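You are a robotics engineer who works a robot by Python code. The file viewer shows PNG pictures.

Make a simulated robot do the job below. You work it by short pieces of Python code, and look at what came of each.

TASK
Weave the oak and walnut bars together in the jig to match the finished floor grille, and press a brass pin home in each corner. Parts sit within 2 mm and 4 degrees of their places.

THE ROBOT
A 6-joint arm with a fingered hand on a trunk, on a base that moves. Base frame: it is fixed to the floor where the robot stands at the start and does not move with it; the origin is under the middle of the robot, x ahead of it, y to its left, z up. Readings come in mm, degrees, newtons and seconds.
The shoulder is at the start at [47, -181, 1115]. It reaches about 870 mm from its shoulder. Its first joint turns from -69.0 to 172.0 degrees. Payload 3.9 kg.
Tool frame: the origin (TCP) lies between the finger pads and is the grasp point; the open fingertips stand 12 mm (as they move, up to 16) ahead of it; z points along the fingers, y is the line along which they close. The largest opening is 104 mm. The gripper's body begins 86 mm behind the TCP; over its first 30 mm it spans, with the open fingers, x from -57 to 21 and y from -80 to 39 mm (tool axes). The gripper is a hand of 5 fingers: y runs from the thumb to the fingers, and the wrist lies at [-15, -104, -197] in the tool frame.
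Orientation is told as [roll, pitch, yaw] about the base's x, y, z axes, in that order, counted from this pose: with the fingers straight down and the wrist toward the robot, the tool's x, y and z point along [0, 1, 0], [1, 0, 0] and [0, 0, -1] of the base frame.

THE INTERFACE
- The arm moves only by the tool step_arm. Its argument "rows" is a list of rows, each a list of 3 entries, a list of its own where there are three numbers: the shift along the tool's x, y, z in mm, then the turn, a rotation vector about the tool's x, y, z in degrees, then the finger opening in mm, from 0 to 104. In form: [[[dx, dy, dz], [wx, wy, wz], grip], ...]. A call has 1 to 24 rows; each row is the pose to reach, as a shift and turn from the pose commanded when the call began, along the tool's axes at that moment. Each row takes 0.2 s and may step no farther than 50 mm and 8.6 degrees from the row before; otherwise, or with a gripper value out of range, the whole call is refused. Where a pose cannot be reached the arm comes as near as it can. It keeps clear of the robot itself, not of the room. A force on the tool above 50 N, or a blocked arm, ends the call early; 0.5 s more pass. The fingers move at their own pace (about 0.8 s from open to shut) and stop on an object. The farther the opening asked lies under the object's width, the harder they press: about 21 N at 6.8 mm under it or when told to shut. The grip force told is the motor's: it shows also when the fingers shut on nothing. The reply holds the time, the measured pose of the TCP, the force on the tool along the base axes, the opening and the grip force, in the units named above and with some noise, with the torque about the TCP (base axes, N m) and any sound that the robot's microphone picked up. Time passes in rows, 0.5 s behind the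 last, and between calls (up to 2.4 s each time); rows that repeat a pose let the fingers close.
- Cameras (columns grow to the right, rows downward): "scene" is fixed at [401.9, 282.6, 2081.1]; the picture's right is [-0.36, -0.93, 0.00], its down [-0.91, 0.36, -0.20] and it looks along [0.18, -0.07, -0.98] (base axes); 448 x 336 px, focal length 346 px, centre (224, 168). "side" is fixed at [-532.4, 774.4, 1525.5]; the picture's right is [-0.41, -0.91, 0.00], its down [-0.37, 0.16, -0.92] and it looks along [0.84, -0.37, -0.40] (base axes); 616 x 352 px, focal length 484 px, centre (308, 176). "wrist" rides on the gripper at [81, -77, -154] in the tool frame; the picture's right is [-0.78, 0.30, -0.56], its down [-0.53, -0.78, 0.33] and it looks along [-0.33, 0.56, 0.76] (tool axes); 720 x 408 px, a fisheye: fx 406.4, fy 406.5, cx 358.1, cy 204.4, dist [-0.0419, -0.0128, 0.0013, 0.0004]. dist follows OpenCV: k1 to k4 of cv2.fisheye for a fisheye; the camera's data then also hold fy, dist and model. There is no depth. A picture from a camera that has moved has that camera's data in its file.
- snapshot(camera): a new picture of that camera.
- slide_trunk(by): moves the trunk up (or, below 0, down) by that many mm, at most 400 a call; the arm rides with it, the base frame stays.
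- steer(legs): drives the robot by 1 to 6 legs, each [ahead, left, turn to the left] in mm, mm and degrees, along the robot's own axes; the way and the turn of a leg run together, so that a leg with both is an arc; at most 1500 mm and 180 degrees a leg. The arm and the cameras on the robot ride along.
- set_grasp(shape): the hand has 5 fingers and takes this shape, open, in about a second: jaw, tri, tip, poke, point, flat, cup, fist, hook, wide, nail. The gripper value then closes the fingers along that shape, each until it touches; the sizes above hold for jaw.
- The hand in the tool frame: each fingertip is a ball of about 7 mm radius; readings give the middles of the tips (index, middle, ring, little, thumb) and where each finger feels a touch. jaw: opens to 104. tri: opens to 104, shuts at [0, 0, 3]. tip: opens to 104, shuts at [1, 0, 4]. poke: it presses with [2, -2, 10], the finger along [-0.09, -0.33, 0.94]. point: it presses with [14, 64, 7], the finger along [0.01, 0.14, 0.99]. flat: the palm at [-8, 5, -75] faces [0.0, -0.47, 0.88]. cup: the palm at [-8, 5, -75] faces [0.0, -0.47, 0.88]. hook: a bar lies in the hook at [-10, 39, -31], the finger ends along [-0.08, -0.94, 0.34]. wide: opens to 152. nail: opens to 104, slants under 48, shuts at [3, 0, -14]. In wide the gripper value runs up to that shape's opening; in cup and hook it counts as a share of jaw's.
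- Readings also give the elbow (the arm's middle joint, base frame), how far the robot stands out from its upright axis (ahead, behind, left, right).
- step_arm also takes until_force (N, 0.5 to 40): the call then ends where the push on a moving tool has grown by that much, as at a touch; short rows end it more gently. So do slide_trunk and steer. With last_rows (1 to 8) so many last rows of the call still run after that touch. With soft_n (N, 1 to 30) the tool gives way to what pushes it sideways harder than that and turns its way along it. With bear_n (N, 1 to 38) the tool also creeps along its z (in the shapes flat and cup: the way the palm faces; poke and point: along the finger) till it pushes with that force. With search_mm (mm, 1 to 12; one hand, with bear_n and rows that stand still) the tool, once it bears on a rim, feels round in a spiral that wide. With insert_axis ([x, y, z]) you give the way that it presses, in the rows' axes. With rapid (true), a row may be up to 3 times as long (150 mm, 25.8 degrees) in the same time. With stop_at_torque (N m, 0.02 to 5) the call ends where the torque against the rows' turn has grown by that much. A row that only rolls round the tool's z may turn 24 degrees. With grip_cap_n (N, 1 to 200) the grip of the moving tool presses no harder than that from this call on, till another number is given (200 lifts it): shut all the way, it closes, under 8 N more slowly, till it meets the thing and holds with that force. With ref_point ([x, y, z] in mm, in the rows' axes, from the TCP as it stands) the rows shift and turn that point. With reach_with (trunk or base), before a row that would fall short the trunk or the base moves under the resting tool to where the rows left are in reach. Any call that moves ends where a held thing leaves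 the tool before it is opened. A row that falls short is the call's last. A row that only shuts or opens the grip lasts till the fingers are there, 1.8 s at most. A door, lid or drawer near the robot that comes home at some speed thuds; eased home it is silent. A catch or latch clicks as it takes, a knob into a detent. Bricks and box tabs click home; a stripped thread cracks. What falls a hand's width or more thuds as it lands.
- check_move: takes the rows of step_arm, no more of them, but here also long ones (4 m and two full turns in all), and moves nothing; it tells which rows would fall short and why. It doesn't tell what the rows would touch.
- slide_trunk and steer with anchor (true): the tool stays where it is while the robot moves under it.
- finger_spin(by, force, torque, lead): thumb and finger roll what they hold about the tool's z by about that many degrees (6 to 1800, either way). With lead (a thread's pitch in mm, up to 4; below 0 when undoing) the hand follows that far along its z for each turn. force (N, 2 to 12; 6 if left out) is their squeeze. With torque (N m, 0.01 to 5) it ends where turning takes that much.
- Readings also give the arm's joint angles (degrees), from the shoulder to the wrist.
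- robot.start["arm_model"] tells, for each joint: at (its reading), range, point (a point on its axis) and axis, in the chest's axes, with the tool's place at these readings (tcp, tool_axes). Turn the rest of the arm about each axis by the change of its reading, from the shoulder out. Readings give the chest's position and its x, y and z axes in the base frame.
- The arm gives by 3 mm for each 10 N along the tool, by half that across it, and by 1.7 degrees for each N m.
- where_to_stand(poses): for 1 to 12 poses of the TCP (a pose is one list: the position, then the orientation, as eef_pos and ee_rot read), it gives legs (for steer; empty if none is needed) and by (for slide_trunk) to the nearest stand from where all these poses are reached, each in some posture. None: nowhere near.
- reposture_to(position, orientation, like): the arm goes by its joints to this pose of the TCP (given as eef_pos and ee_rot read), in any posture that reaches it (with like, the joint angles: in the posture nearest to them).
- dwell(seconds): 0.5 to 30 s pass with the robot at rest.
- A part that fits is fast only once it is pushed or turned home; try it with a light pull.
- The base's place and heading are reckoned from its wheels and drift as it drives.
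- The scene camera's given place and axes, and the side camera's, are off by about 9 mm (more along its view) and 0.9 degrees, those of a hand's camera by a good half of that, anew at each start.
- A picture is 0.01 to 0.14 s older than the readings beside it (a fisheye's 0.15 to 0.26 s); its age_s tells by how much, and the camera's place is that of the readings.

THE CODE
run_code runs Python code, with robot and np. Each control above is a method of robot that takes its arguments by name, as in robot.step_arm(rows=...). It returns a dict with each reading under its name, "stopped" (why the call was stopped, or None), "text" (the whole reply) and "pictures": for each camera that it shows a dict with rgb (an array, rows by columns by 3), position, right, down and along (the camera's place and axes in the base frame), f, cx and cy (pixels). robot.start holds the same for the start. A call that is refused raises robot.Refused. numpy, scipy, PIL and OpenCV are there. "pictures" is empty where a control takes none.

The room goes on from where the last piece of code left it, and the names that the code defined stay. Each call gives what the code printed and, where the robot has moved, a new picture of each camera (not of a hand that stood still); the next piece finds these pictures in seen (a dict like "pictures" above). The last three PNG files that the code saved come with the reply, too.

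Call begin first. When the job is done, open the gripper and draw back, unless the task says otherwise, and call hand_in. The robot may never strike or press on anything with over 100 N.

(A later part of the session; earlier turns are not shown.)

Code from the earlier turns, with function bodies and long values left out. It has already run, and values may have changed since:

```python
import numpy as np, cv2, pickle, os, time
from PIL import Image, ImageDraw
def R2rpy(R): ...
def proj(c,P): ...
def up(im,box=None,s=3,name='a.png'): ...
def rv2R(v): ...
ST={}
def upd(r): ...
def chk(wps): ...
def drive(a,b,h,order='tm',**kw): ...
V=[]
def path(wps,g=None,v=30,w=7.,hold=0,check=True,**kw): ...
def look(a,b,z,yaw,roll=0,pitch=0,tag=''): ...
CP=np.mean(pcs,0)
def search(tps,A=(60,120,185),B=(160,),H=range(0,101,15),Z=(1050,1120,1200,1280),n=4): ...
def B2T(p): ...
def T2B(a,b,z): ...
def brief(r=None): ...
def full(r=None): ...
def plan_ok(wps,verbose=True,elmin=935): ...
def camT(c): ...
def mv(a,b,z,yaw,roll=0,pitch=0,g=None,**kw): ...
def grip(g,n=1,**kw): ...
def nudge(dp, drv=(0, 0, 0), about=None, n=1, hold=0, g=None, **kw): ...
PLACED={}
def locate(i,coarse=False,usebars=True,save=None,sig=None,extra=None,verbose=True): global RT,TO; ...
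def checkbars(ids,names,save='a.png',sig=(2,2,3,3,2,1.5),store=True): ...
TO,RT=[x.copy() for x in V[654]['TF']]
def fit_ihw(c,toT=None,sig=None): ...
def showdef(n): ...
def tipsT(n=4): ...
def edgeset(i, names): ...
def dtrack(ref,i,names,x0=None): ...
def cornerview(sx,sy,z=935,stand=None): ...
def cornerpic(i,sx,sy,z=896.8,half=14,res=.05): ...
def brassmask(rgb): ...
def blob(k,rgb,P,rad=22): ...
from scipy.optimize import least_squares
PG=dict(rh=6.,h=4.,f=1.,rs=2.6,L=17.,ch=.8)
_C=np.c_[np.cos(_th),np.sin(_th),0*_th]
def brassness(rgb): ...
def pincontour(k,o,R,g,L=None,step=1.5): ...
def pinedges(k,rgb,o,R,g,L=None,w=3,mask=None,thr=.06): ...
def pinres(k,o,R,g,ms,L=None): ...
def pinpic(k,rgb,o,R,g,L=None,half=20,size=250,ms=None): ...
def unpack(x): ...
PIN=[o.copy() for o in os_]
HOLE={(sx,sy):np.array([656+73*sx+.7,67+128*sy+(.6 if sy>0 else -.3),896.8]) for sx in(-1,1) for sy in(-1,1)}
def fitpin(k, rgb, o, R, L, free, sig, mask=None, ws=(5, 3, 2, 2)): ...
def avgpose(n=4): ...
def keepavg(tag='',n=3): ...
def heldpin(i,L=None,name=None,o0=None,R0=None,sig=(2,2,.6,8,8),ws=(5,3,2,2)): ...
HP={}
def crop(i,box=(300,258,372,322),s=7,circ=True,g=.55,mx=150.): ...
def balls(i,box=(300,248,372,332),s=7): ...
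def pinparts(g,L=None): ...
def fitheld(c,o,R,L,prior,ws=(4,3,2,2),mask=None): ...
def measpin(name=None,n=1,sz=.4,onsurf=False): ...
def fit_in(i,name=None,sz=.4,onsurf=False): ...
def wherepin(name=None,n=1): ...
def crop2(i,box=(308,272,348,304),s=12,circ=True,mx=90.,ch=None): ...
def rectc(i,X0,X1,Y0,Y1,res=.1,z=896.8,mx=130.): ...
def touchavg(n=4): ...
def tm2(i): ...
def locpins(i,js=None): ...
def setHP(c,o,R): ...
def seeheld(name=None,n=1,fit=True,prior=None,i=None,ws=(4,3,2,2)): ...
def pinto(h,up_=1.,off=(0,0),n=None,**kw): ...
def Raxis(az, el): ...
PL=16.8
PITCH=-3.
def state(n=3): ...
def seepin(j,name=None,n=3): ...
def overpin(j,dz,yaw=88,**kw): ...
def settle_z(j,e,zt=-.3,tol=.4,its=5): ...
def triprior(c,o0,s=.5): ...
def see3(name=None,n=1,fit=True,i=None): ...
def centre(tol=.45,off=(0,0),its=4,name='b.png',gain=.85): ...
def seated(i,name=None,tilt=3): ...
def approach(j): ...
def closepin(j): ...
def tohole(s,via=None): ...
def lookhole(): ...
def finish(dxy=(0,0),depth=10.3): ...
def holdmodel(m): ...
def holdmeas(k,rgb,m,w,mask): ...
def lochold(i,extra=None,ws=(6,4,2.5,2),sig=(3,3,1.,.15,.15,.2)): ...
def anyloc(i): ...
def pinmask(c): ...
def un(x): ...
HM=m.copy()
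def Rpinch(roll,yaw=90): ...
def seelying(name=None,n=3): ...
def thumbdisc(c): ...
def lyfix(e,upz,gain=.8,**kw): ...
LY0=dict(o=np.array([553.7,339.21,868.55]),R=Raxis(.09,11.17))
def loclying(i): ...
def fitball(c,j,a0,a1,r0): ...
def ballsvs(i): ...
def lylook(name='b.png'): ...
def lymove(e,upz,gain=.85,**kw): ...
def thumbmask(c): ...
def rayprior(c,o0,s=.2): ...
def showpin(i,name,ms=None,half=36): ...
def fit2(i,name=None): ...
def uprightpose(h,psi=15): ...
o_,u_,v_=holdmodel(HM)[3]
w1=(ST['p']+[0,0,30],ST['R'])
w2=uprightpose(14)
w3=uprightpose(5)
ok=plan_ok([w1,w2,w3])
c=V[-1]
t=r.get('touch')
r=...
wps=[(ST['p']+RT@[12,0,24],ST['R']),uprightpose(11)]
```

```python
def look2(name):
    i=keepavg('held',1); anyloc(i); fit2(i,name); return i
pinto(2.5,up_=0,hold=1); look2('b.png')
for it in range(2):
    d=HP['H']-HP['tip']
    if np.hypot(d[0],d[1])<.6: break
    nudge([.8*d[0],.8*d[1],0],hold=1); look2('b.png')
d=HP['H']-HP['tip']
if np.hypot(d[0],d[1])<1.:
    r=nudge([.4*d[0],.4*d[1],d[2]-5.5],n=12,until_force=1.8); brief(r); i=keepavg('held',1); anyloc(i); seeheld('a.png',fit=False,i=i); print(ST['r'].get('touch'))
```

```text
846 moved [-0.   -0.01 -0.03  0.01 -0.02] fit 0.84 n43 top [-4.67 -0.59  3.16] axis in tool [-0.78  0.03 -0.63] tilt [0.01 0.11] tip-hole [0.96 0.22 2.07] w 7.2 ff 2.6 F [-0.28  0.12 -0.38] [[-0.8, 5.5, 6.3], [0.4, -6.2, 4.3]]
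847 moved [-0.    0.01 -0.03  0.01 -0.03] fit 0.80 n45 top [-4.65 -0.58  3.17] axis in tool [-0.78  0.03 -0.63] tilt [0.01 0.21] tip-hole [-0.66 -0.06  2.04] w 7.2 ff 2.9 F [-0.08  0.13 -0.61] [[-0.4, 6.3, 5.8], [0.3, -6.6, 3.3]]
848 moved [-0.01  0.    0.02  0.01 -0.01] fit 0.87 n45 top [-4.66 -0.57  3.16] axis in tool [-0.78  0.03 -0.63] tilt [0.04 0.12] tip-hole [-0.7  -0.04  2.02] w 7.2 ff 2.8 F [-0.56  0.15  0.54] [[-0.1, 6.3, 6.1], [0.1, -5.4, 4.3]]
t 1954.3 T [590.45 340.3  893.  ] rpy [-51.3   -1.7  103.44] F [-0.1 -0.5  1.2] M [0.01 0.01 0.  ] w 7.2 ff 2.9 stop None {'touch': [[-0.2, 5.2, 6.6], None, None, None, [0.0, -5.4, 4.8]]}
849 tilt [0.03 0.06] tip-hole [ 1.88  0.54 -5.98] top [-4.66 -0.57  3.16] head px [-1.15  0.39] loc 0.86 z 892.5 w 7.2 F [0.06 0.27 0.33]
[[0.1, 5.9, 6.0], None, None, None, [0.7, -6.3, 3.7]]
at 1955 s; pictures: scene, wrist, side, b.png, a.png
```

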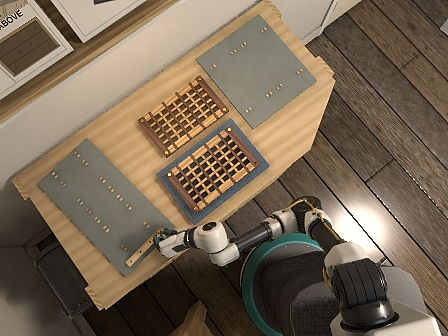

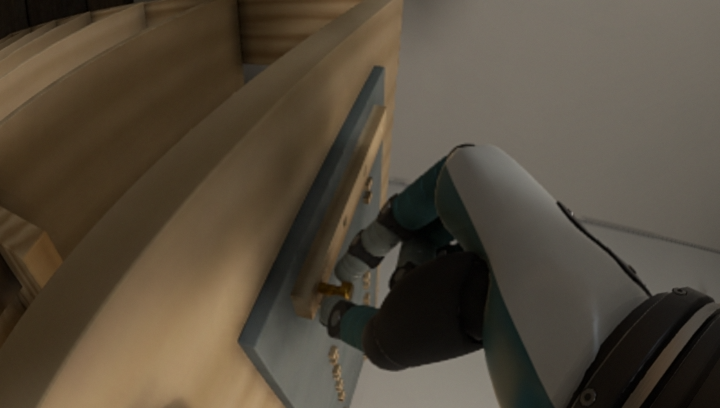

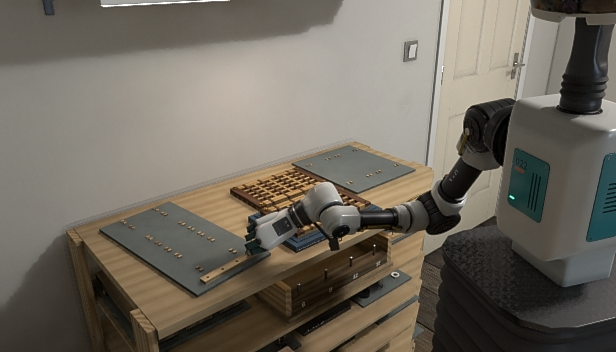

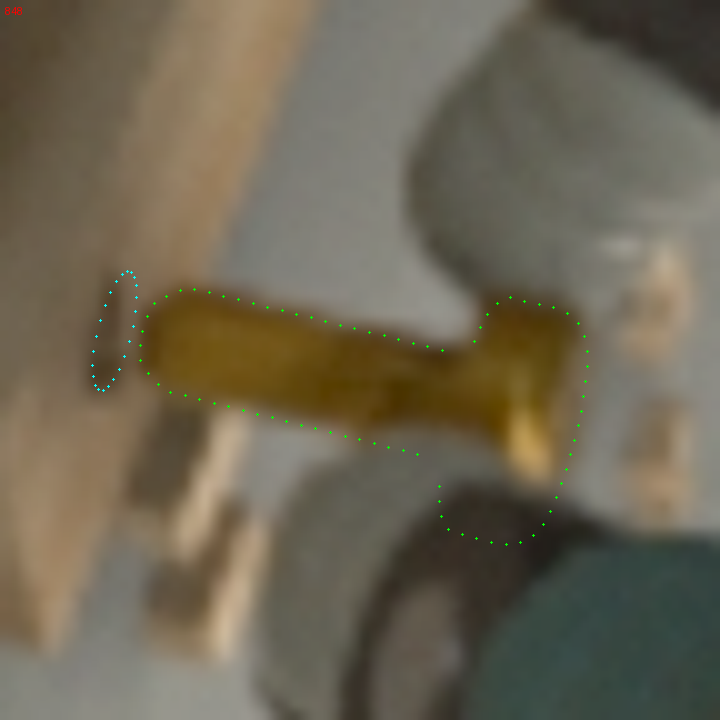

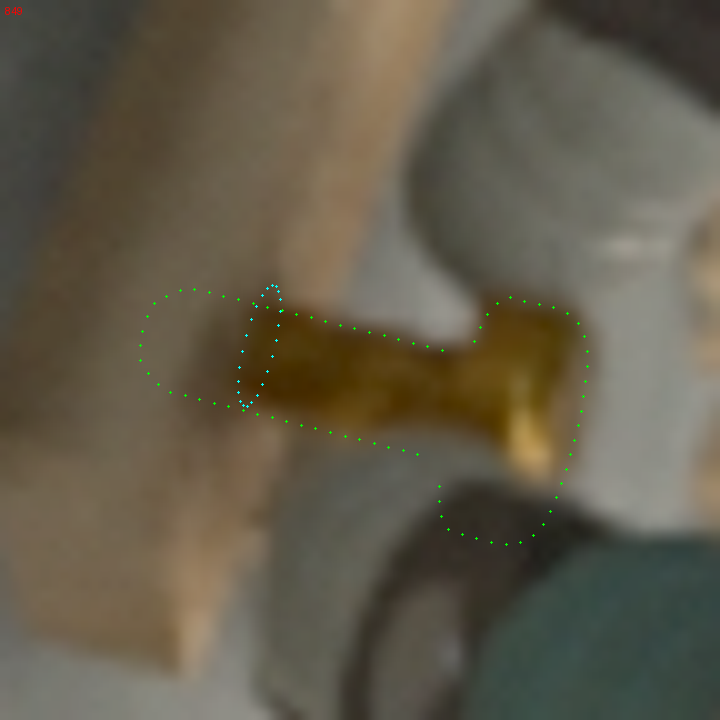

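```python
r=nudge([-.4,0,-1.5],n=3,until_force=1.8); brief(r); r=grip(14,n=2); r=grip(24,n=2); brief(r); r=nudge([0,0,30],n=5,until_force=3); brief(r)
i=keepavg('stood',1); up((np.clip(V[i]['rgb']/200.,0,1)**.7*255).astype('u1'),(220,210,380,350),5,'a.png')
```

```text
t 1956.4 T [589.27 339.83 893.3 ] rpy [-51.3   -1.7  103.44] F [-0.3   0.56  0.2 ] M [ 0.   -0.02 -0.02] w 7.2 ff 2.7 stop None {'touch': [[0.7, 5.2, 5.4], None, None, None, [0.4, -6.7, 4.0]]}
t 1958.5 T [589.52 340.16 892.8 ] rpy [-51.2   -1.7  103.44] F [-0.37  0.16  0.7 ] M [ 0.    0.01 -0.01] w 23.1 ff 0.0 stop None {'mean force': [-0.02, 0.15, -0.05]}
t 1960.2 T [589.77 339.72 921.6 ] rpy [-51.2   -1.7  103.44] F [-0.38 -0.38  0.  ] M [-0.01  0.   -0.02] w 23.2 ff 0.0 stop None
at 1961 s; pictures: scene, wrist, side, a.png
```

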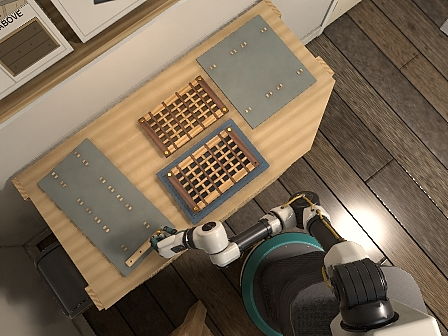

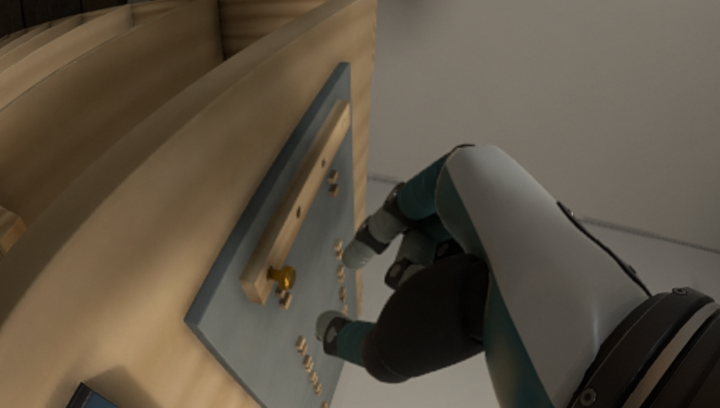

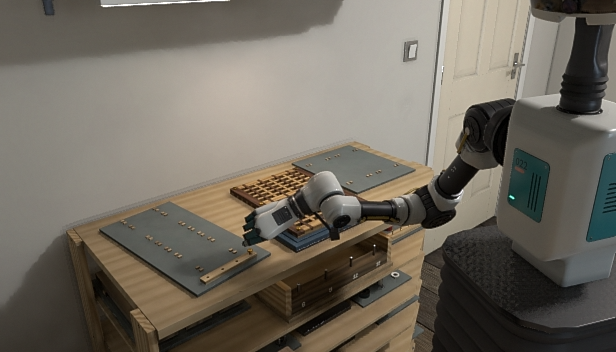

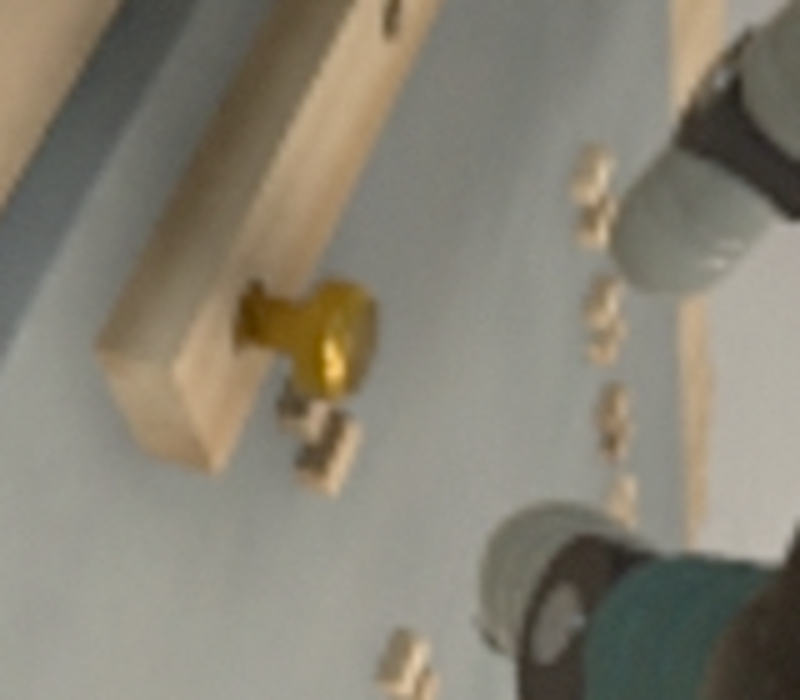

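```python
nudge([0,0,20],n=2); mv(598,340,950,88,0,PITCH); r=upd(robot.set_grasp(shape='tri')); ST['g']=104
exec(open('h50.py').read()); PIN[0]=np.array([595.5,340.,889.25]); HP['where']='holder'
e,zt=approach(0)
if abs(e[2]-zt)<.5 and np.hypot(e[0],e[1])<.9: closepin(0)
```

```text
851 pin 0 [598.8  342.73 889.25] n 47 0.85 pinch-pin [-1.32 -2.89 14.28] z 906.1 F [ 0.13 -0.02 -0.13] touch None
852 pin 0 [597.69 343.04 889.25] n 49 0.88 pinch-pin [-0.06 -0.2  11.39] z 903.2 F [-0.01 -0.03 -0.03] touch None
853 pin 0 [599.02 342.12 889.25] n 50 0.82 pinch-pin [-0.07  0.48  2.22] z 894.0 F [ 0.01  0.06 -0.09] touch None
854 pin 0 [597.58 340.41 889.25] n 51 0.9 pinch-pin [-0.07 -0.23  0.36] z 892.2 F [ 0.25  0.09 -0.1 ] touch None
855 pin 0 [599.06 342.79 889.25] n 50 0.66 pinch-pin [-0.92 -0.82  0.92] z 892.7 F [-0.26 -0.04  0.01] touch None
856 pin 0 [597.28 342.81 889.25] n 51 0.71 pinch-pin [ 0.46  0.68 -1.28] z 890.5 F [-0.12  0.15 -0.17] touch None
857 pin 0 [598.76 343.19 889.25] n 51 0.73 pinch-pin [-0.04  0.39 -1.58] z 890.2 F [0.15 0.13 0.06] touch None
858 pin 0 [598.41 342.72 889.25] n 51 0.78 pinch-pin [ 0.22 -0.85 -2.61] z 889.2 F [0.32 0.05 0.29] touch [[13.1, 18.3, 12.2], None, None, None, None]
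first contact at -2.52
859 pin 0 [598.   342.   889.25] n 52 0.9 pinch-pin [ 0.21  0.92 -2.11] z 889.7 F [ 0.13 -0.09 -0.14] touch None
860 pin 0 [598.59 342.73 889.25] n 52 0.77 pinch-pin [-0.6   0.06 -0.81] z 891.0 F [ 0.23 -0.27 -0.07] touch None
F [ 0.49 -0.1  -0.18] w 5.5 [[3.9, 6.6, 2.7], [-4.6, 6.3, 4.2], None, None, [0.4, -3.4, 2.7]]
t 1999.6 T [595.51 340.42 919.3 ] rpy [ 0.1  -3.   88.14] F [0.71 0.13 0.2 ] M [ 0.04 -0.03 -0.02] w 4.6 ff 5.0 stop None {'touch': [[4.2, 5.7, 4.0], [-5.2, 5.7, 4.1], None, None, [0.3, -3.8, 2.9]]}
862 tilt [ 0.14 -0.46] tip-hole [-1.04  0.95 19.85] top [-1.57  3.22  1.76] fit 0.96 n26 loc 0.00 z 919.1 w 5.6 F [-0.39 -0.08 -0.35]
    touch [[4.3, 5.3, 4.1], [-6.5, 5.9, 4.2], [-1.6, -4.0, 2.6]]
at 2001 s; pictures: scene, wrist, side, b.png, a.png
```

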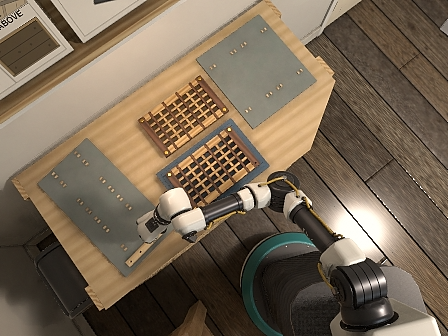

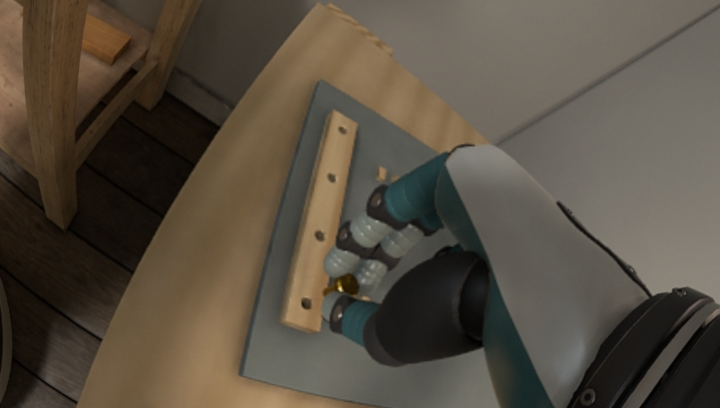

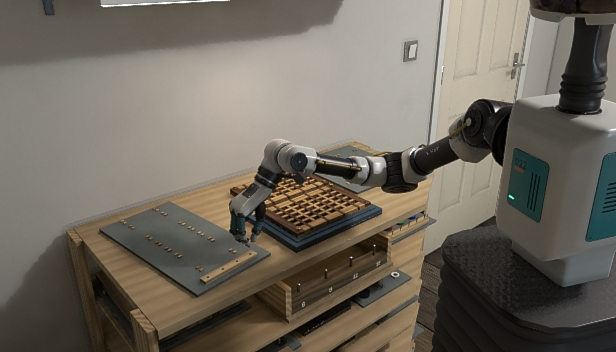

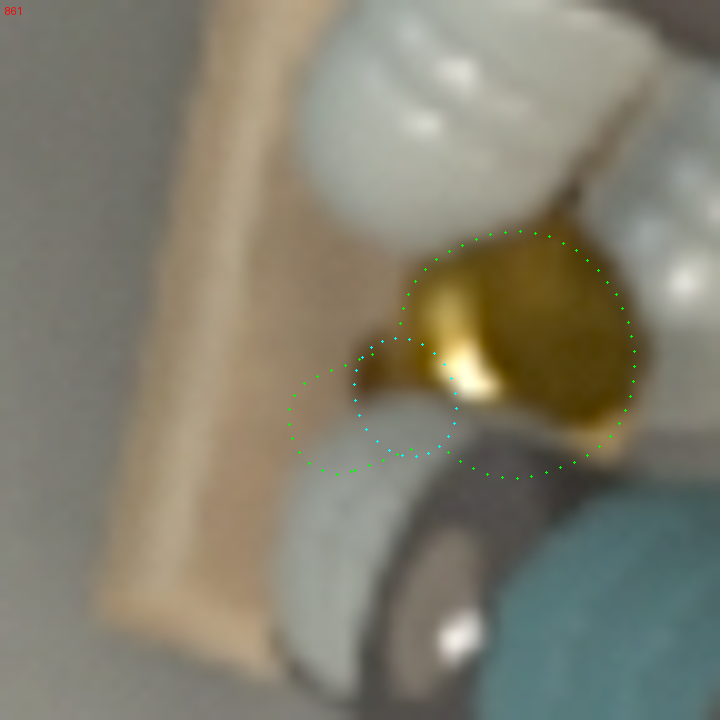

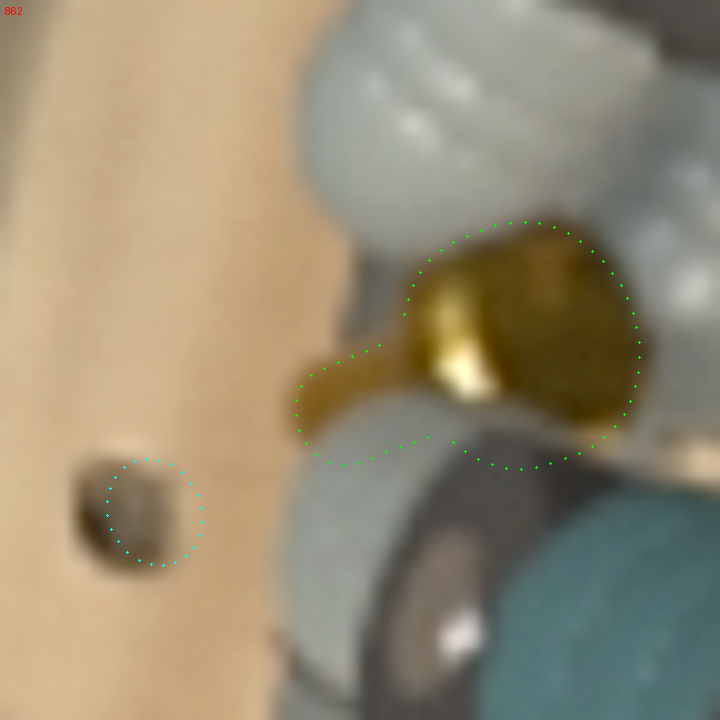

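```python
nudge([0,0,28],n=3); drive(-53,-183,44); full(); print(ST['r'].get('touch'))
mv(590,-75,945,88,0,PITCH,v=15,w=5); HP['where']='jig'; i=keepavg('pinheld',1); locate(i,coarse=True); i=tohole((-1,-1))
```

```text
t 2006.0 T [ 600.29 -145.42  946.2 ] rpy [ 0.2  -3.   65.74] F [0.28 0.64 0.4 ] M [ 0.03  0.01 -0.02] w 5.2 ff 5.2 stop None {'touch': [[3.7, 5.9, 2.7], [-5.6, 6.4, 4.3], None, None, [-1.0, -5.0, 3.2]]}
  q [15.3, 53.5, 0.0, 103.7, 63.9, -71.7, -10.3] base [ -48.94 -189.4    43.94] cz 1239.9 elbow [ 329.11 -445.98 1053.  ]
[[3.7, 5.9, 2.7], [-5.6, 6.4, 4.3], None, None, [-1.0, -5.0, 3.2]]
locate 863 d [ 2.05 -0.78 -0.65  0.11  0.01 -0.25] n 9 359 inl 0.82 sd [0.14 0.29 0.26 0.04]
locate 864 d [-0.98  0.93 -0.98  0.05  0.09  0.04] n 9 315 inl 0.83 sd [0.14 0.25 0.25 0.05]
hole (array([-0.13,  0.08]), np.float64(3.0002994635398745), 24, 24)
864 tilt [ 0.08 -0.45] tip-hole [ 2.96  1.26 11.56] top [-1.57  3.22  1.76] head px [ 0.61 -0.72] loc 0.82 z 931.2 w 4.0 F [-0.57 -0.2  -0.39]
864 tilt [-2.44  2.44] tip-hole [ 2.33  0.92 11.69] top [-2.    3.84  1.69] fit 0.90 n30 loc 0.82 z 931.2 w 4.0 F [-0.57 -0.2  -0.39]
    touch [[4.8, 5.2, 3.6], [-5.0, 5.8, 4.4], [-0.7, -5.3, 3.8]]
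at 2011 s; pictures: scene, wrist, side, b.png, a.png
```

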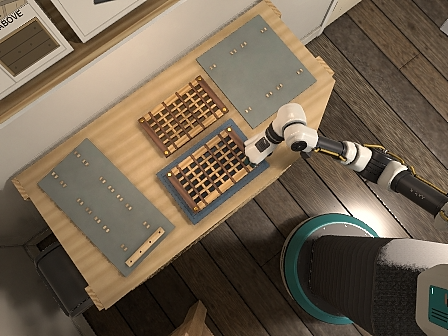

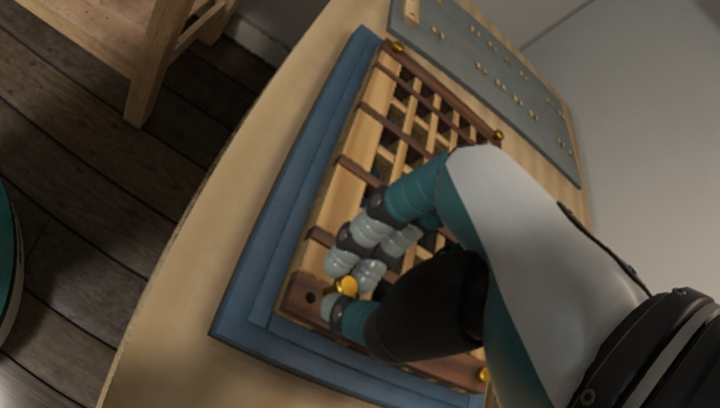

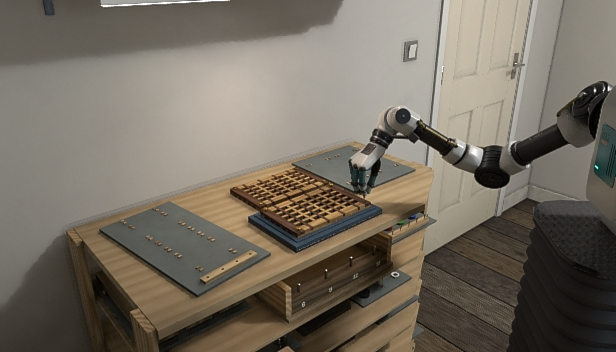

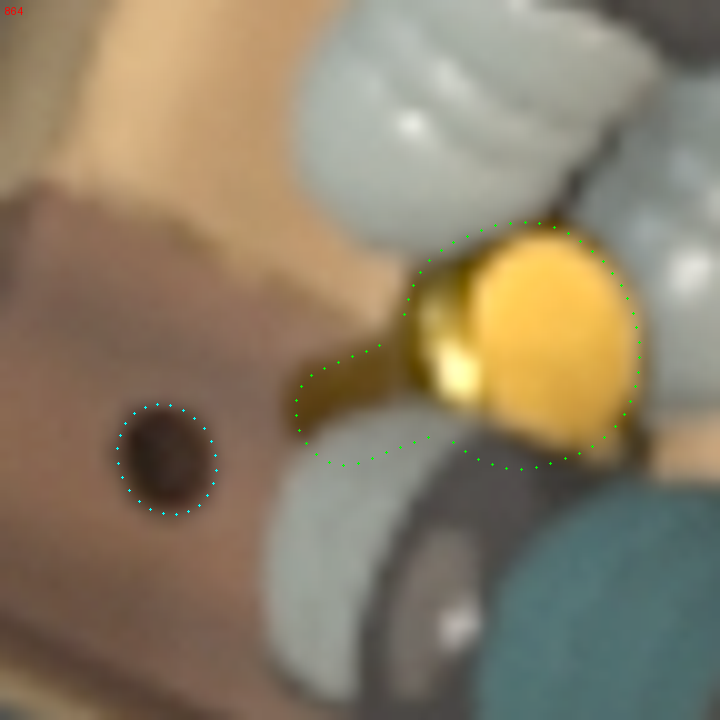

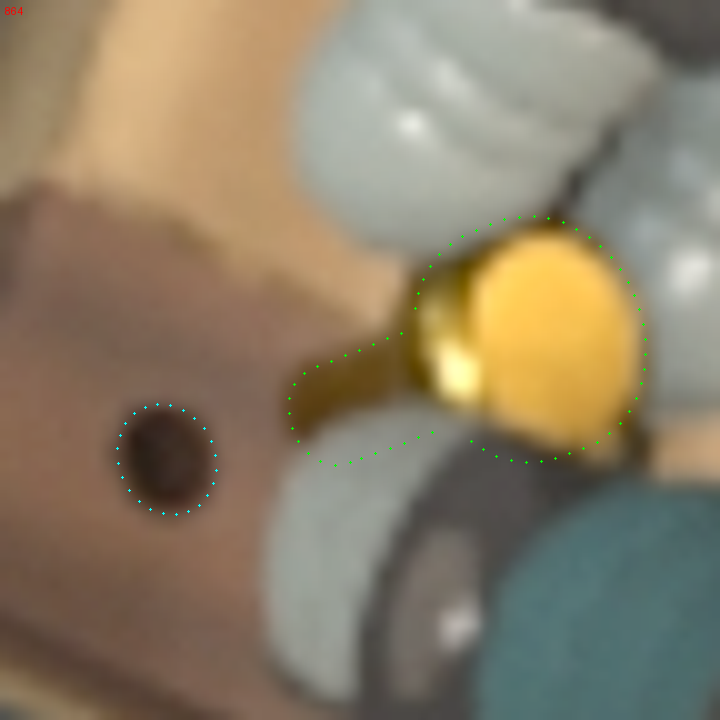

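```python
pinto(2.5,up_=0,off=(.3,0),hold=1); seeheld('b.png',fit=False)
centre(tol=.55,off=(.3,0),its=3); d=HP['H']-HP['tip']+[.3,0,0]
if np.hypot(d[0],d[1])<.8:
    r=nudge([.4*d[0],.4*d[1],d[2]-6],n=14,until_force=2.); brief(r); seeheld('a.png',fit=False,n=2); print(ST['r'].get('touch'))
```

```text
865 tilt [ 0.13 -0.31] tip-hole [1.09 1.06 3.11] top [-1.57  3.22  1.76] head px [ 0.64 -0.65] loc 0.81 z 922.8 w 4.0 F [ 0.14 -0.11 -0.27]
866 tilt [ 0.08 -0.36] tip-hole [ 0.43 -0.01  2.37] top [-1.57  3.22  1.76] head px [ 0.63 -0.56] loc 0.82 z 922.0 w 4.0 F [-0.13 -0.18  0.05]
t 2017.1 T [582.21 -62.83 914.9 ] rpy [ 0.2  -2.9  87.61] F [-0.33 -0.51 -0.2 ] M [ 0.02 -0.01  0.  ] w 4.2 ff 3.6 stop None {'touch': [[4.1, 5.4, 4.1], [-5.4, 6.0, 4.3], None, None, [-0.6, -4.0, 2.5]]}
867 tilt [ 0.12 -0.33] tip-hole [ 1.13 -0.06 -5.12] top [-1.57  3.22  1.76] head px [ 1.04 -0.74] loc 0.78 z 914.5 w 4.4 F [ 0.02  0.28 -0.45]
[[3.9, 5.9, 4.2], [-5.1, 6.0, 3.8], None, None, [-0.7, -3.5, 3.5]]
at 2019 s; pictures: scene, wrist, side, b.png, a.png
```

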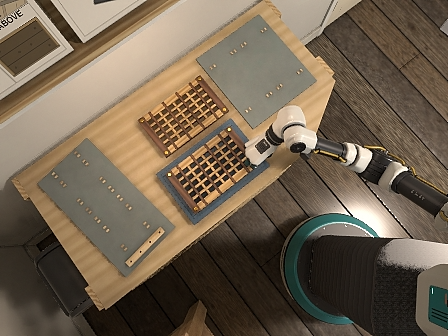

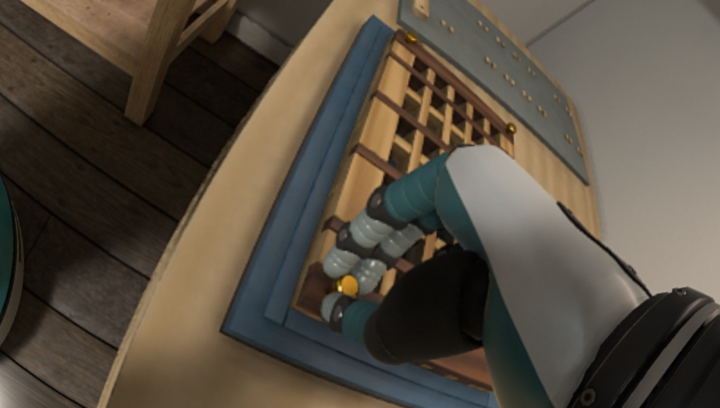

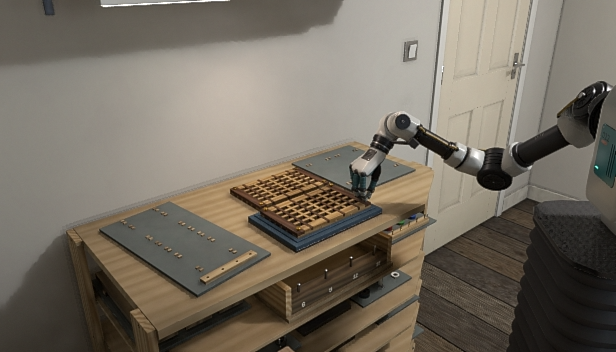

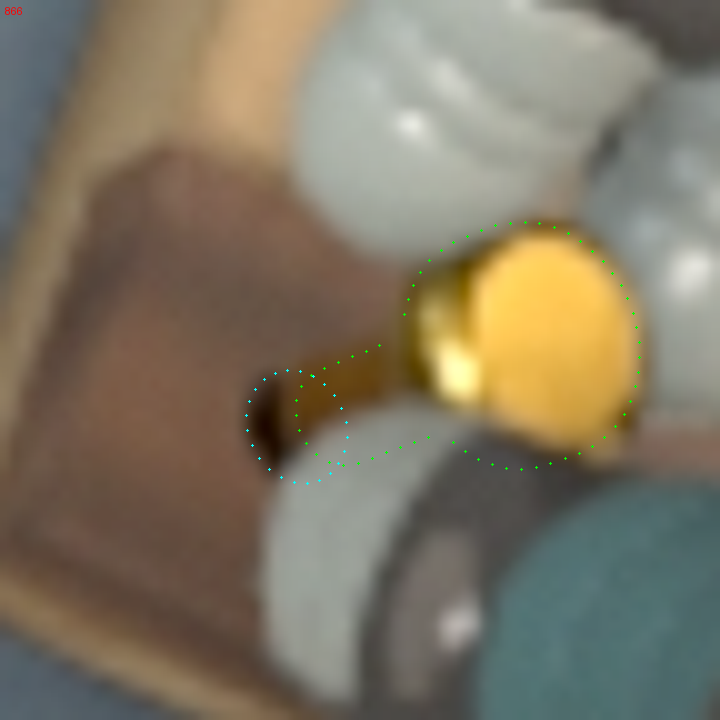

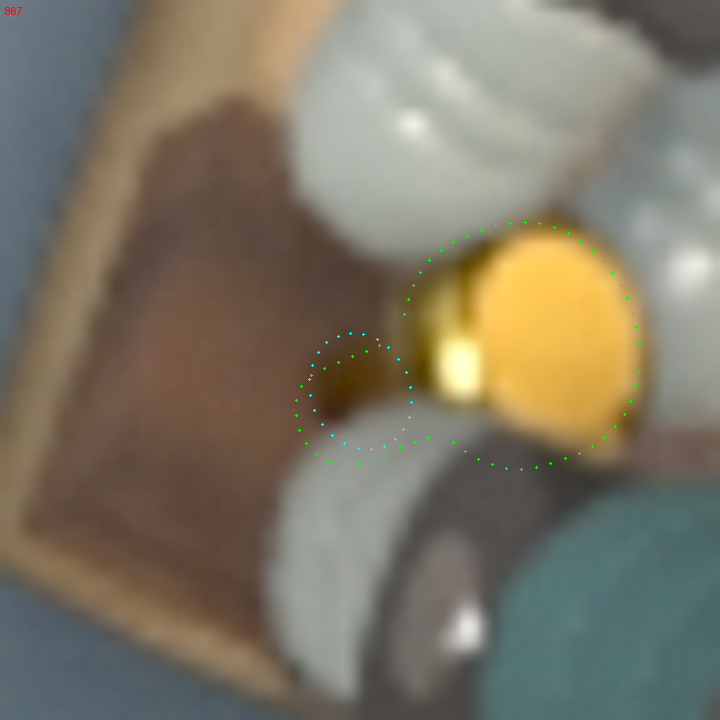

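```python
finish((.2,.1))
```

```text
t 2020.9 T [581.56 -62.03 910.4 ] rpy [ 0.1  -2.9  87.63] F [-0.49 -0.12  0.6 ] M [0.01 0.05 0.  ] w 4.4 ff 2.9 stop None {'touch': [[3.7, 5.4, 3.9], [-6.0, 6.0, 4.9], None, None, [-0.5, -4.2, 2.3]]}
868 tilt [ 0.13 -0.35] tip-hole [  0.63   0.29 -10.31] top [-1.57  3.22  1.76] head px [ 1.05 -0.91] loc 0.85 z 909.3 w 4.5 F [-0.17  0.31  0.37]
[[4.6, 5.9, 4.1], [-7.0, 6.6, 5.0], None, None, [-1.2, -4.4, 3.1]]
t 2023.9 T [582.06 -62.74 910.2 ] rpy [ 0.2  -2.9  87.71] F [-0.34 -0.29  0.8 ] M [-0.03 -0.05  0.  ] w 21.5 ff 0.1 stop None {'mean force': [0.17, 0.1, -0.02]}
869 head bottom over the bar 5.21 xy [-0.16 -0.13] inl 0.68 41 blob h 4.5
at 2026 s; pictures: scene, wrist, side, b.png, a.png
```

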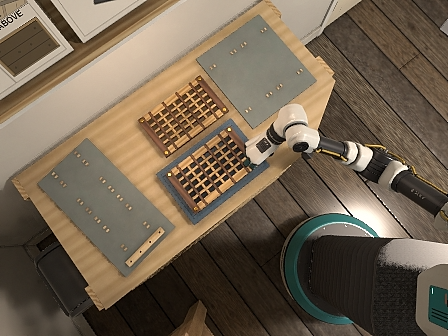

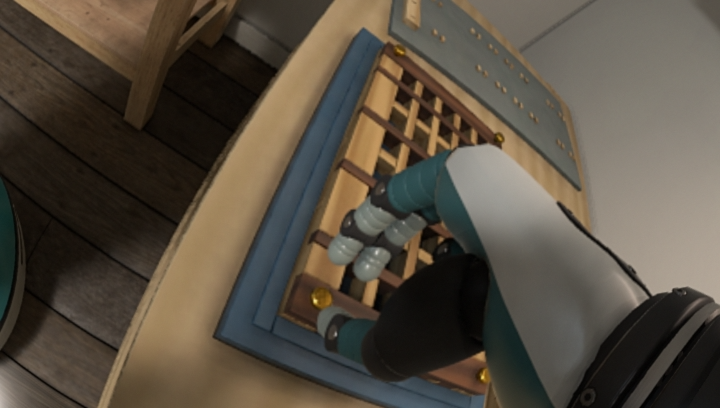

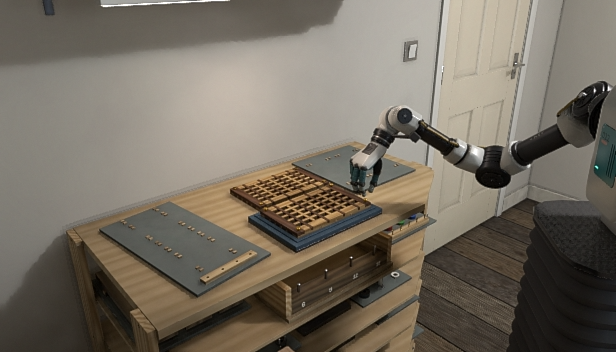

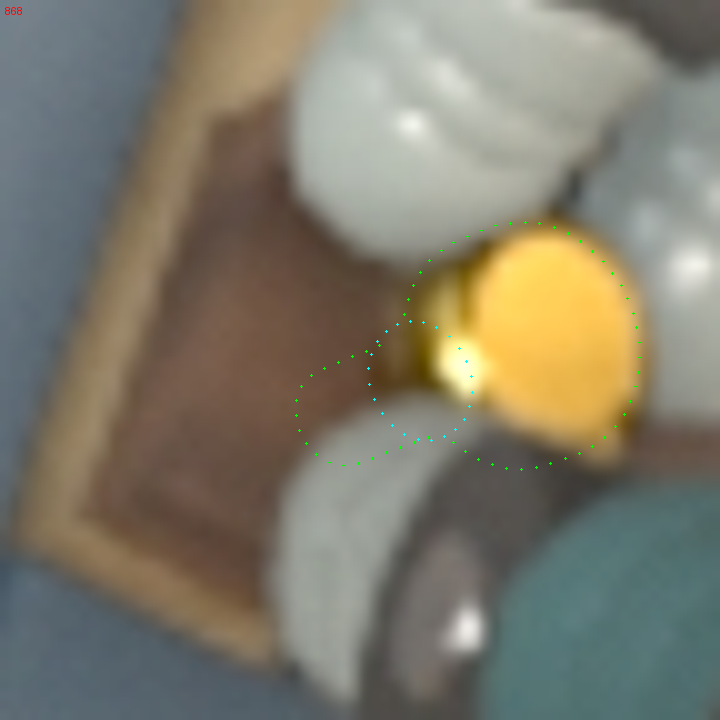

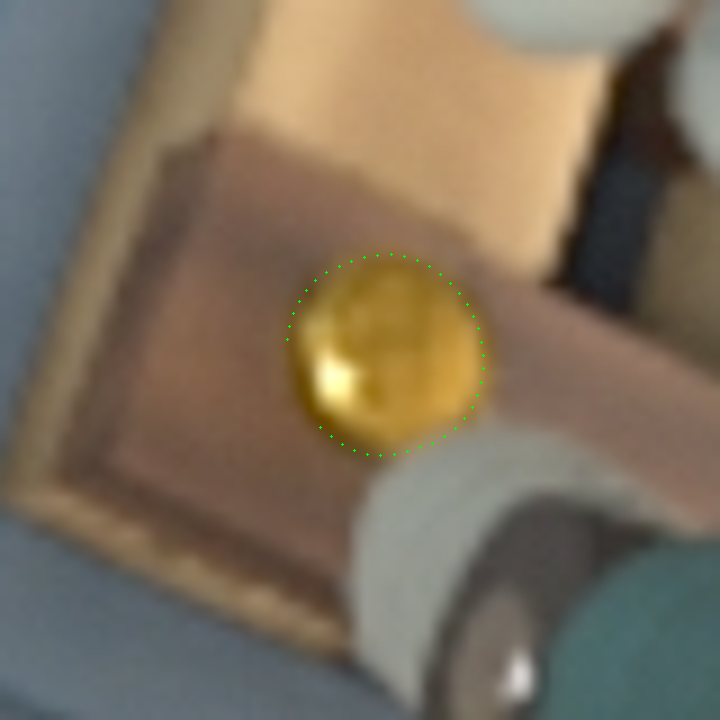

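```python
nudge([0,0,30],n=2); mv(600,-55,975,88); drive(60,-100,44)
r=upd(robot.set_grasp(shape='poke')); ST['g']=104; print(r['fingertips'],r['grip_width'])
def viewpose(X,Y,z=990,yaw=88,roll=0,pitch=0):
    i=look(656+X,67+Y,z,yaw,roll,pitch)
    if i is not None: locate(i,coarse=True)
    return i
ia=viewpose(70,-20,1000); ib=viewpose(70,-60,990,80)
drive(150,-130,44); ic=viewpose(255,-30,1000); id_=viewpose(230,-80,990,80)
def rectw(i,x0,x1,y0,y1,z,res=.4):
    c=V[i]; k=c['kT'] if c.get('inl',0)>.55 else camT(c); xs=np.arange(x1,x0,-res); ys=np.arange(y1,y0,-res); XX,YY=np.meshgrid(xs,ys,indexing='ij')
    uv=proj(k,np.stack([XX,YY,0*XX+z],-1)).astype('f4'); im=cv2.remap(c['rgb'],uv[...,0],uv[...,1],cv2.INTER_CUBIC); return Image.fromarray((np.clip(im/220.,0,1)**.75*255).astype('u1'))
I=Image.new('RGB',(1600,1050))
for a,(i,cx,cy,z) in enumerate([(ic,876,31,880.8),(id_,876,31,880.8),(ia,656,67,896.8),(ib,656,67,896.8)]):
    if i is not None: I.paste(rectw(i,cx-105,cx+105,cy-160,cy+160,z),(800*(a%2),525*(a//2)))
I.save('a.png')
```

```text
[[0.6, 7.7, 5.5], [-8.8, -4.7, -42.5], [-25.3, -6.4, -52.8], [-38.0, -9.2, -57.5], [10.8, 0.8, -38.7]] 0.1
locate 870 d [-0.72 -2.48 -0.04  0.1  -0.11  0.07] n 73 749 inl 0.92 sd [0.03 0.06 0.11 0.02]
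locate 871 d [-0.31  1.39 -0.14  0.05 -0.06 -0.04] n 78 757 inl 0.9 sd [0.04 0.05 0.09 0.02]
plan bad at [ 911.   37. 1000.] [ 0.  0. 88.] e 18.6 m 10 2 sg 9 elbow [ 599.74 -130.12 1232.  ]
locate 872 d [-0.29 -0.48  0.62 -0.01 -0.02 -0.01] n 6 410 inl 0.96 sd [0.1  0.13 0.21 0.04]
at 2040 s; pictures: scene, wrist, side, a.png
```

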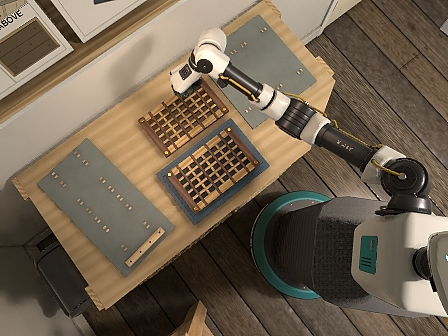

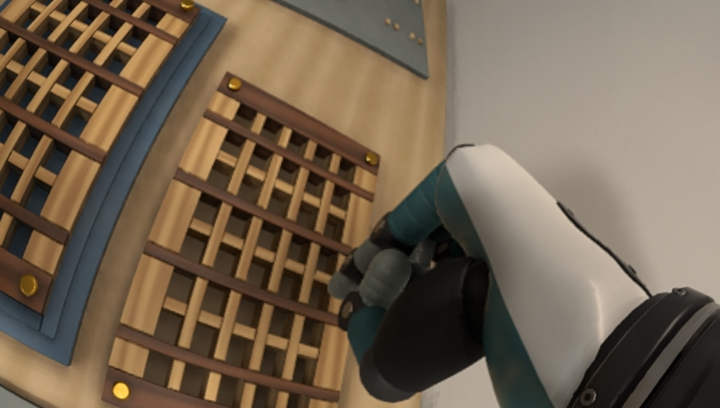

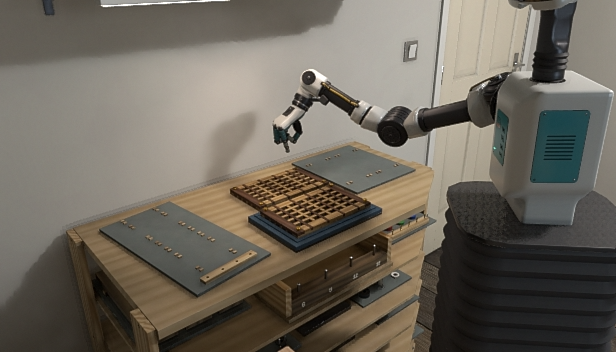

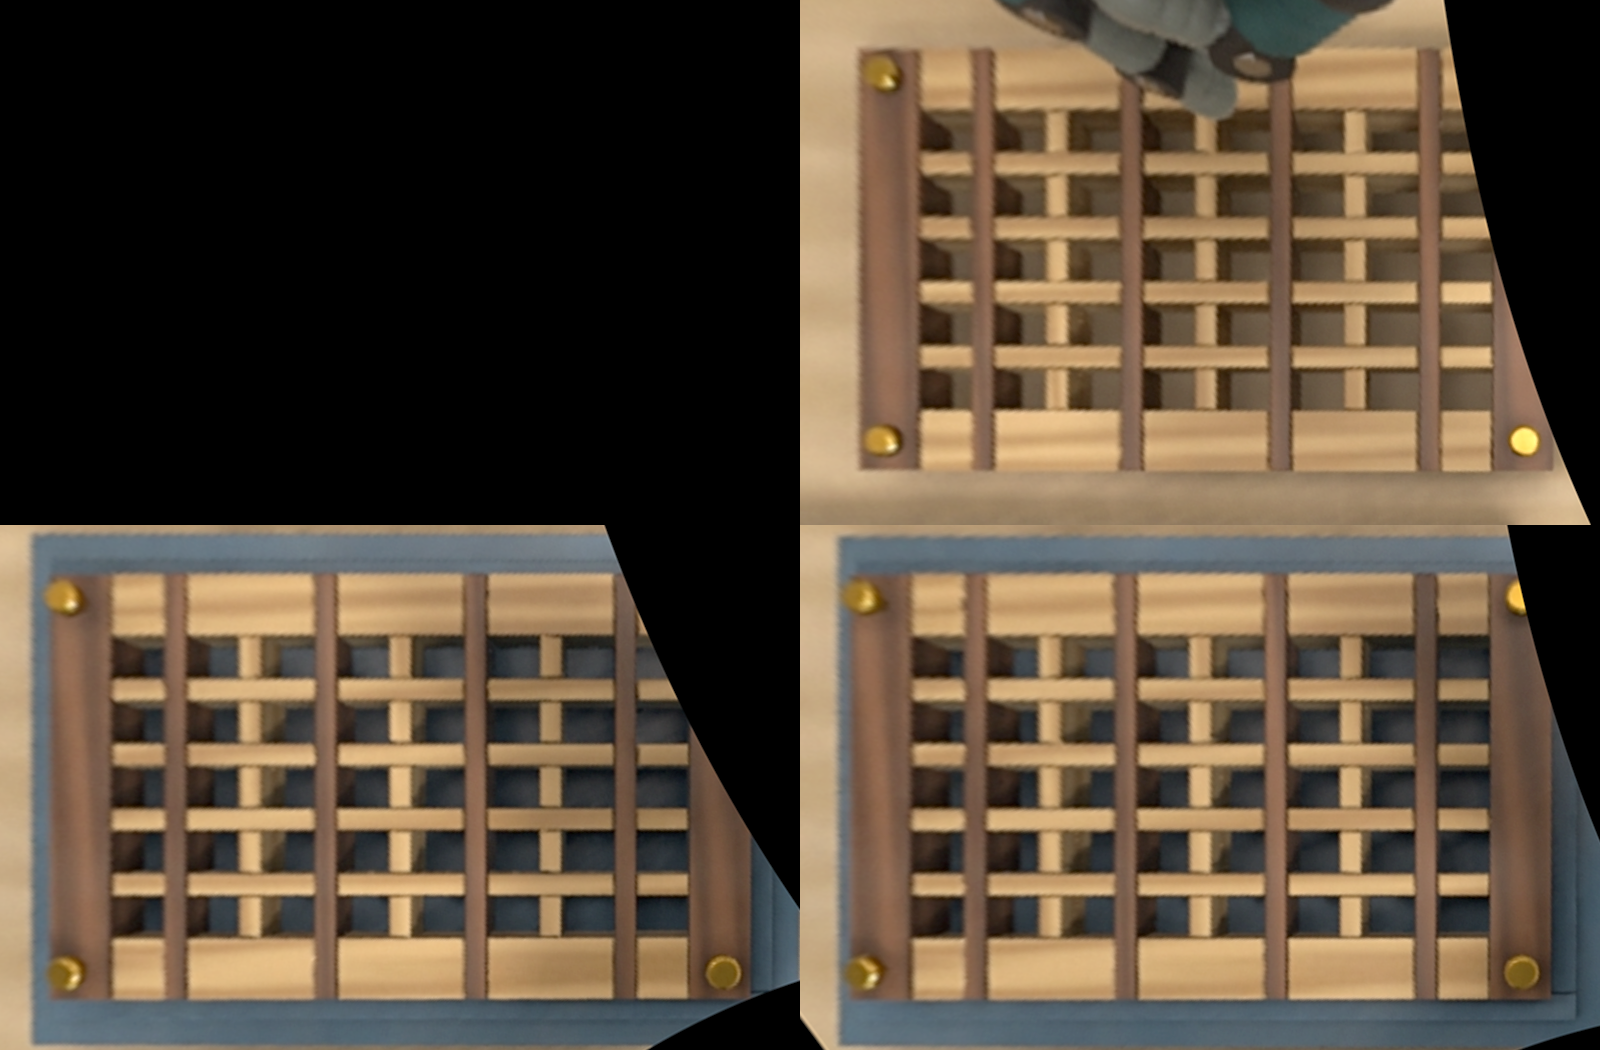

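```python
checkbars([ia,ib],list(PLACED),save=None)
mv(729,-40,975,88); r=grip(0,n=4,grip_cap_n=200); print(r['fingertips'],r['grip_width'],r['finger_force'])
for s in [(1,-1),(-1,-1),(-1,1),(1,1)]:
    H=HOLE[s]; print(s); search([(H[0],H[1],908,88,5,-19),(H[0],H[1],940,88,5,-19)],A=(H[0]-656+np.array([-70,-25,20])),B=(np.minimum(H[1]-67+np.array([-145,-100,-55]),140)),H=(44,),Z=(1240,),n=2)
```

```text
O+60 free [ 0.23 -2.27  3.91] rot [0.87 1.45 1.  ] n193 0.85 | flat [ 1.1  -0.05] 0.05 0.86
O-60 free [-0.9  -0.37  1.4 ] rot [0.25 0.9  0.22] n136 0.80 | flat [-0.45 -0.1 ] -0.01 0.73
W90 free [-0.32 -2.1   3.48] rot [1.78 0.64 0.47] n261 0.68 | flat [ 0.2 -0.2] -0.35 0.66
L-39 free [ 0.01 -1.01  0.33] rot [-0.06 -0.11  0.11] n141 0.96 | flat [-0.05 -0.94] 0.1 0.98
L-13 free [ 0.36 -1.29  1.79] rot [-0.46 -0.22  0.1 ] n222 0.87 | flat [ 0.37 -0.62] 0.13 0.93
L13 free [ 0.37 -0.65 -0.02] rot [ 0.01 -0.05  0.04] n165 0.84 | flat [ 0.37 -0.8 ] 0.04 0.92
L39 free [ 0.08 -1.36  1.33] rot [-0.34 -0.32 -0.04] n338 0.86 | flat [ 0.29 -0.9 ] 0.04 0.91
W-90 free [ 1.1  -0.54  2.54] rot [0.62 3.01 0.32] n157 0.61 | flat [ 0.5  -0.52] 0.22 0.48
L-73 free [ 0.48 -1.06  0.86] rot [-0.27 -0.02  0.27] n256 0.89 | flat [ 0.28 -0.82] 0.21 0.94
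W128 free [-0.2  -0.1   0.18] rot [ 1.14 -0.6  -0.57] n290 0.73 | flat [-0.14 -0.11] -0.02 0.76
W-128 free [ 1.03 -0.43  2.57] rot [-1.33  3.56 -0.26] n109 0.82 | flat [ 0.48 -0.11] 0.03 0.79
L73 free [ 0.21 -0.76  0.74] rot [-0.29 -0.22  0.03] n321 0.82 | flat [ 0.39 -0.62] 0.13 0.87
W30 free [ 0.42 -1.22  2.78] rot [1.72 2.18 0.97] n264 0.53 | flat [ 0.46 -0.26] 0.02 0.68
W-30 free [ 1.05 -1.12  2.97] rot [0.26 3.45 0.98] n236 0.53 | flat [ 0.62 -0.38] 0.19 0.5
O0 free [-1.5  -1.45  3.35] rot [0.44 2.07 0.87] n192 0.80 | flat [-0.55 -0.2 ] 0.04 0.64
[[1.5, 1.0, 2.6], [-8.9, -3.9, -46.7], [-25.2, -6.8, -54.9], [-37.1, -8.9, -61.5], [6.0, -2.2, -40.4]] 0.1 0.1
(1, -1)
   39.0 (np.float64(93.70000000000005), np.float64(-183.3), 44, 1240) [{'m': 42, 'j': 4, 'sg': 71, 'body': 134, 'tab': 81}, {'m': 41, 'j': 4, 'sg': 71, 'body': 142, 'tab': 91}]
   37.7 (np.float64(93.70000000000005), np.float64(-228.3), 44, 1240) [{'m': 40, 'j': 4, 'sg': 75, 'body': 117, 'tab': 71}, {'m': 38, 'j': 4, 'sg': 76, 'body': 124, 'tab': 79}]
(-1, -1)
   39.0 (np.float64(-52.299999999999955), np.float64(-183.3), 44, 1240) [{'m': 42, 'j': 4, 'sg': 71, 'body': 134, 'tab': 109}, {'m': 41, 'j': 4, 'sg': 71, 'body': 142, 'tab': 102}]
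   37.7 (np.float64(-52.299999999999955), np.float64(-228.3), 44, 1240) [{'m': 40, 'j': 4, 'sg': 75, 'body': 117, 'tab': 109}, {'m': 38, 'j': 4, 'sg': 76, 'body': 124, 'tab': 102}]
(-1, 1)
   39.0 (np.float64(-52.299999999999955), np.float64(73.6), 44, 1240) [{'m': 42, 'j': 4, 'sg': 71, 'body': 134, 'tab': 109}, {'m': 41, 'j': 4, 'sg': 71, 'body': 142, 'tab': 102}]
   37.7 (np.float64(-52.299999999999955), np.float64(28.599999999999994), 44, 1240) [{'m': 40, 'j': 4, 'sg': 75, 'body': 117, 'tab': 109}, {'m': 38, 'j': 4, 'sg': 76, 'body': 124, 'tab': 102}]
(1, 1)
   39.0 (np.float64(93.70000000000005), np.float64(73.6), 44, 1240) [{'m': 42, 'j': 4, 'sg': 71, 'body': 134, 'tab': 81}, {'m': 41, 'j': 4, 'sg': 71, 'body': 142, 'tab': 91}]
   37.7 (np.float64(93.70000000000005), np.float64(28.599999999999994), 44, 1240) [{'m': 40, 'j': 4, 'sg': 75, 'body': 117, 'tab': 71}, {'m': 38, 'j': 4, 'sg': 76, 'body': 124, 'tab': 79}]
at 2043 s; pictures: scene, wrist, side
```

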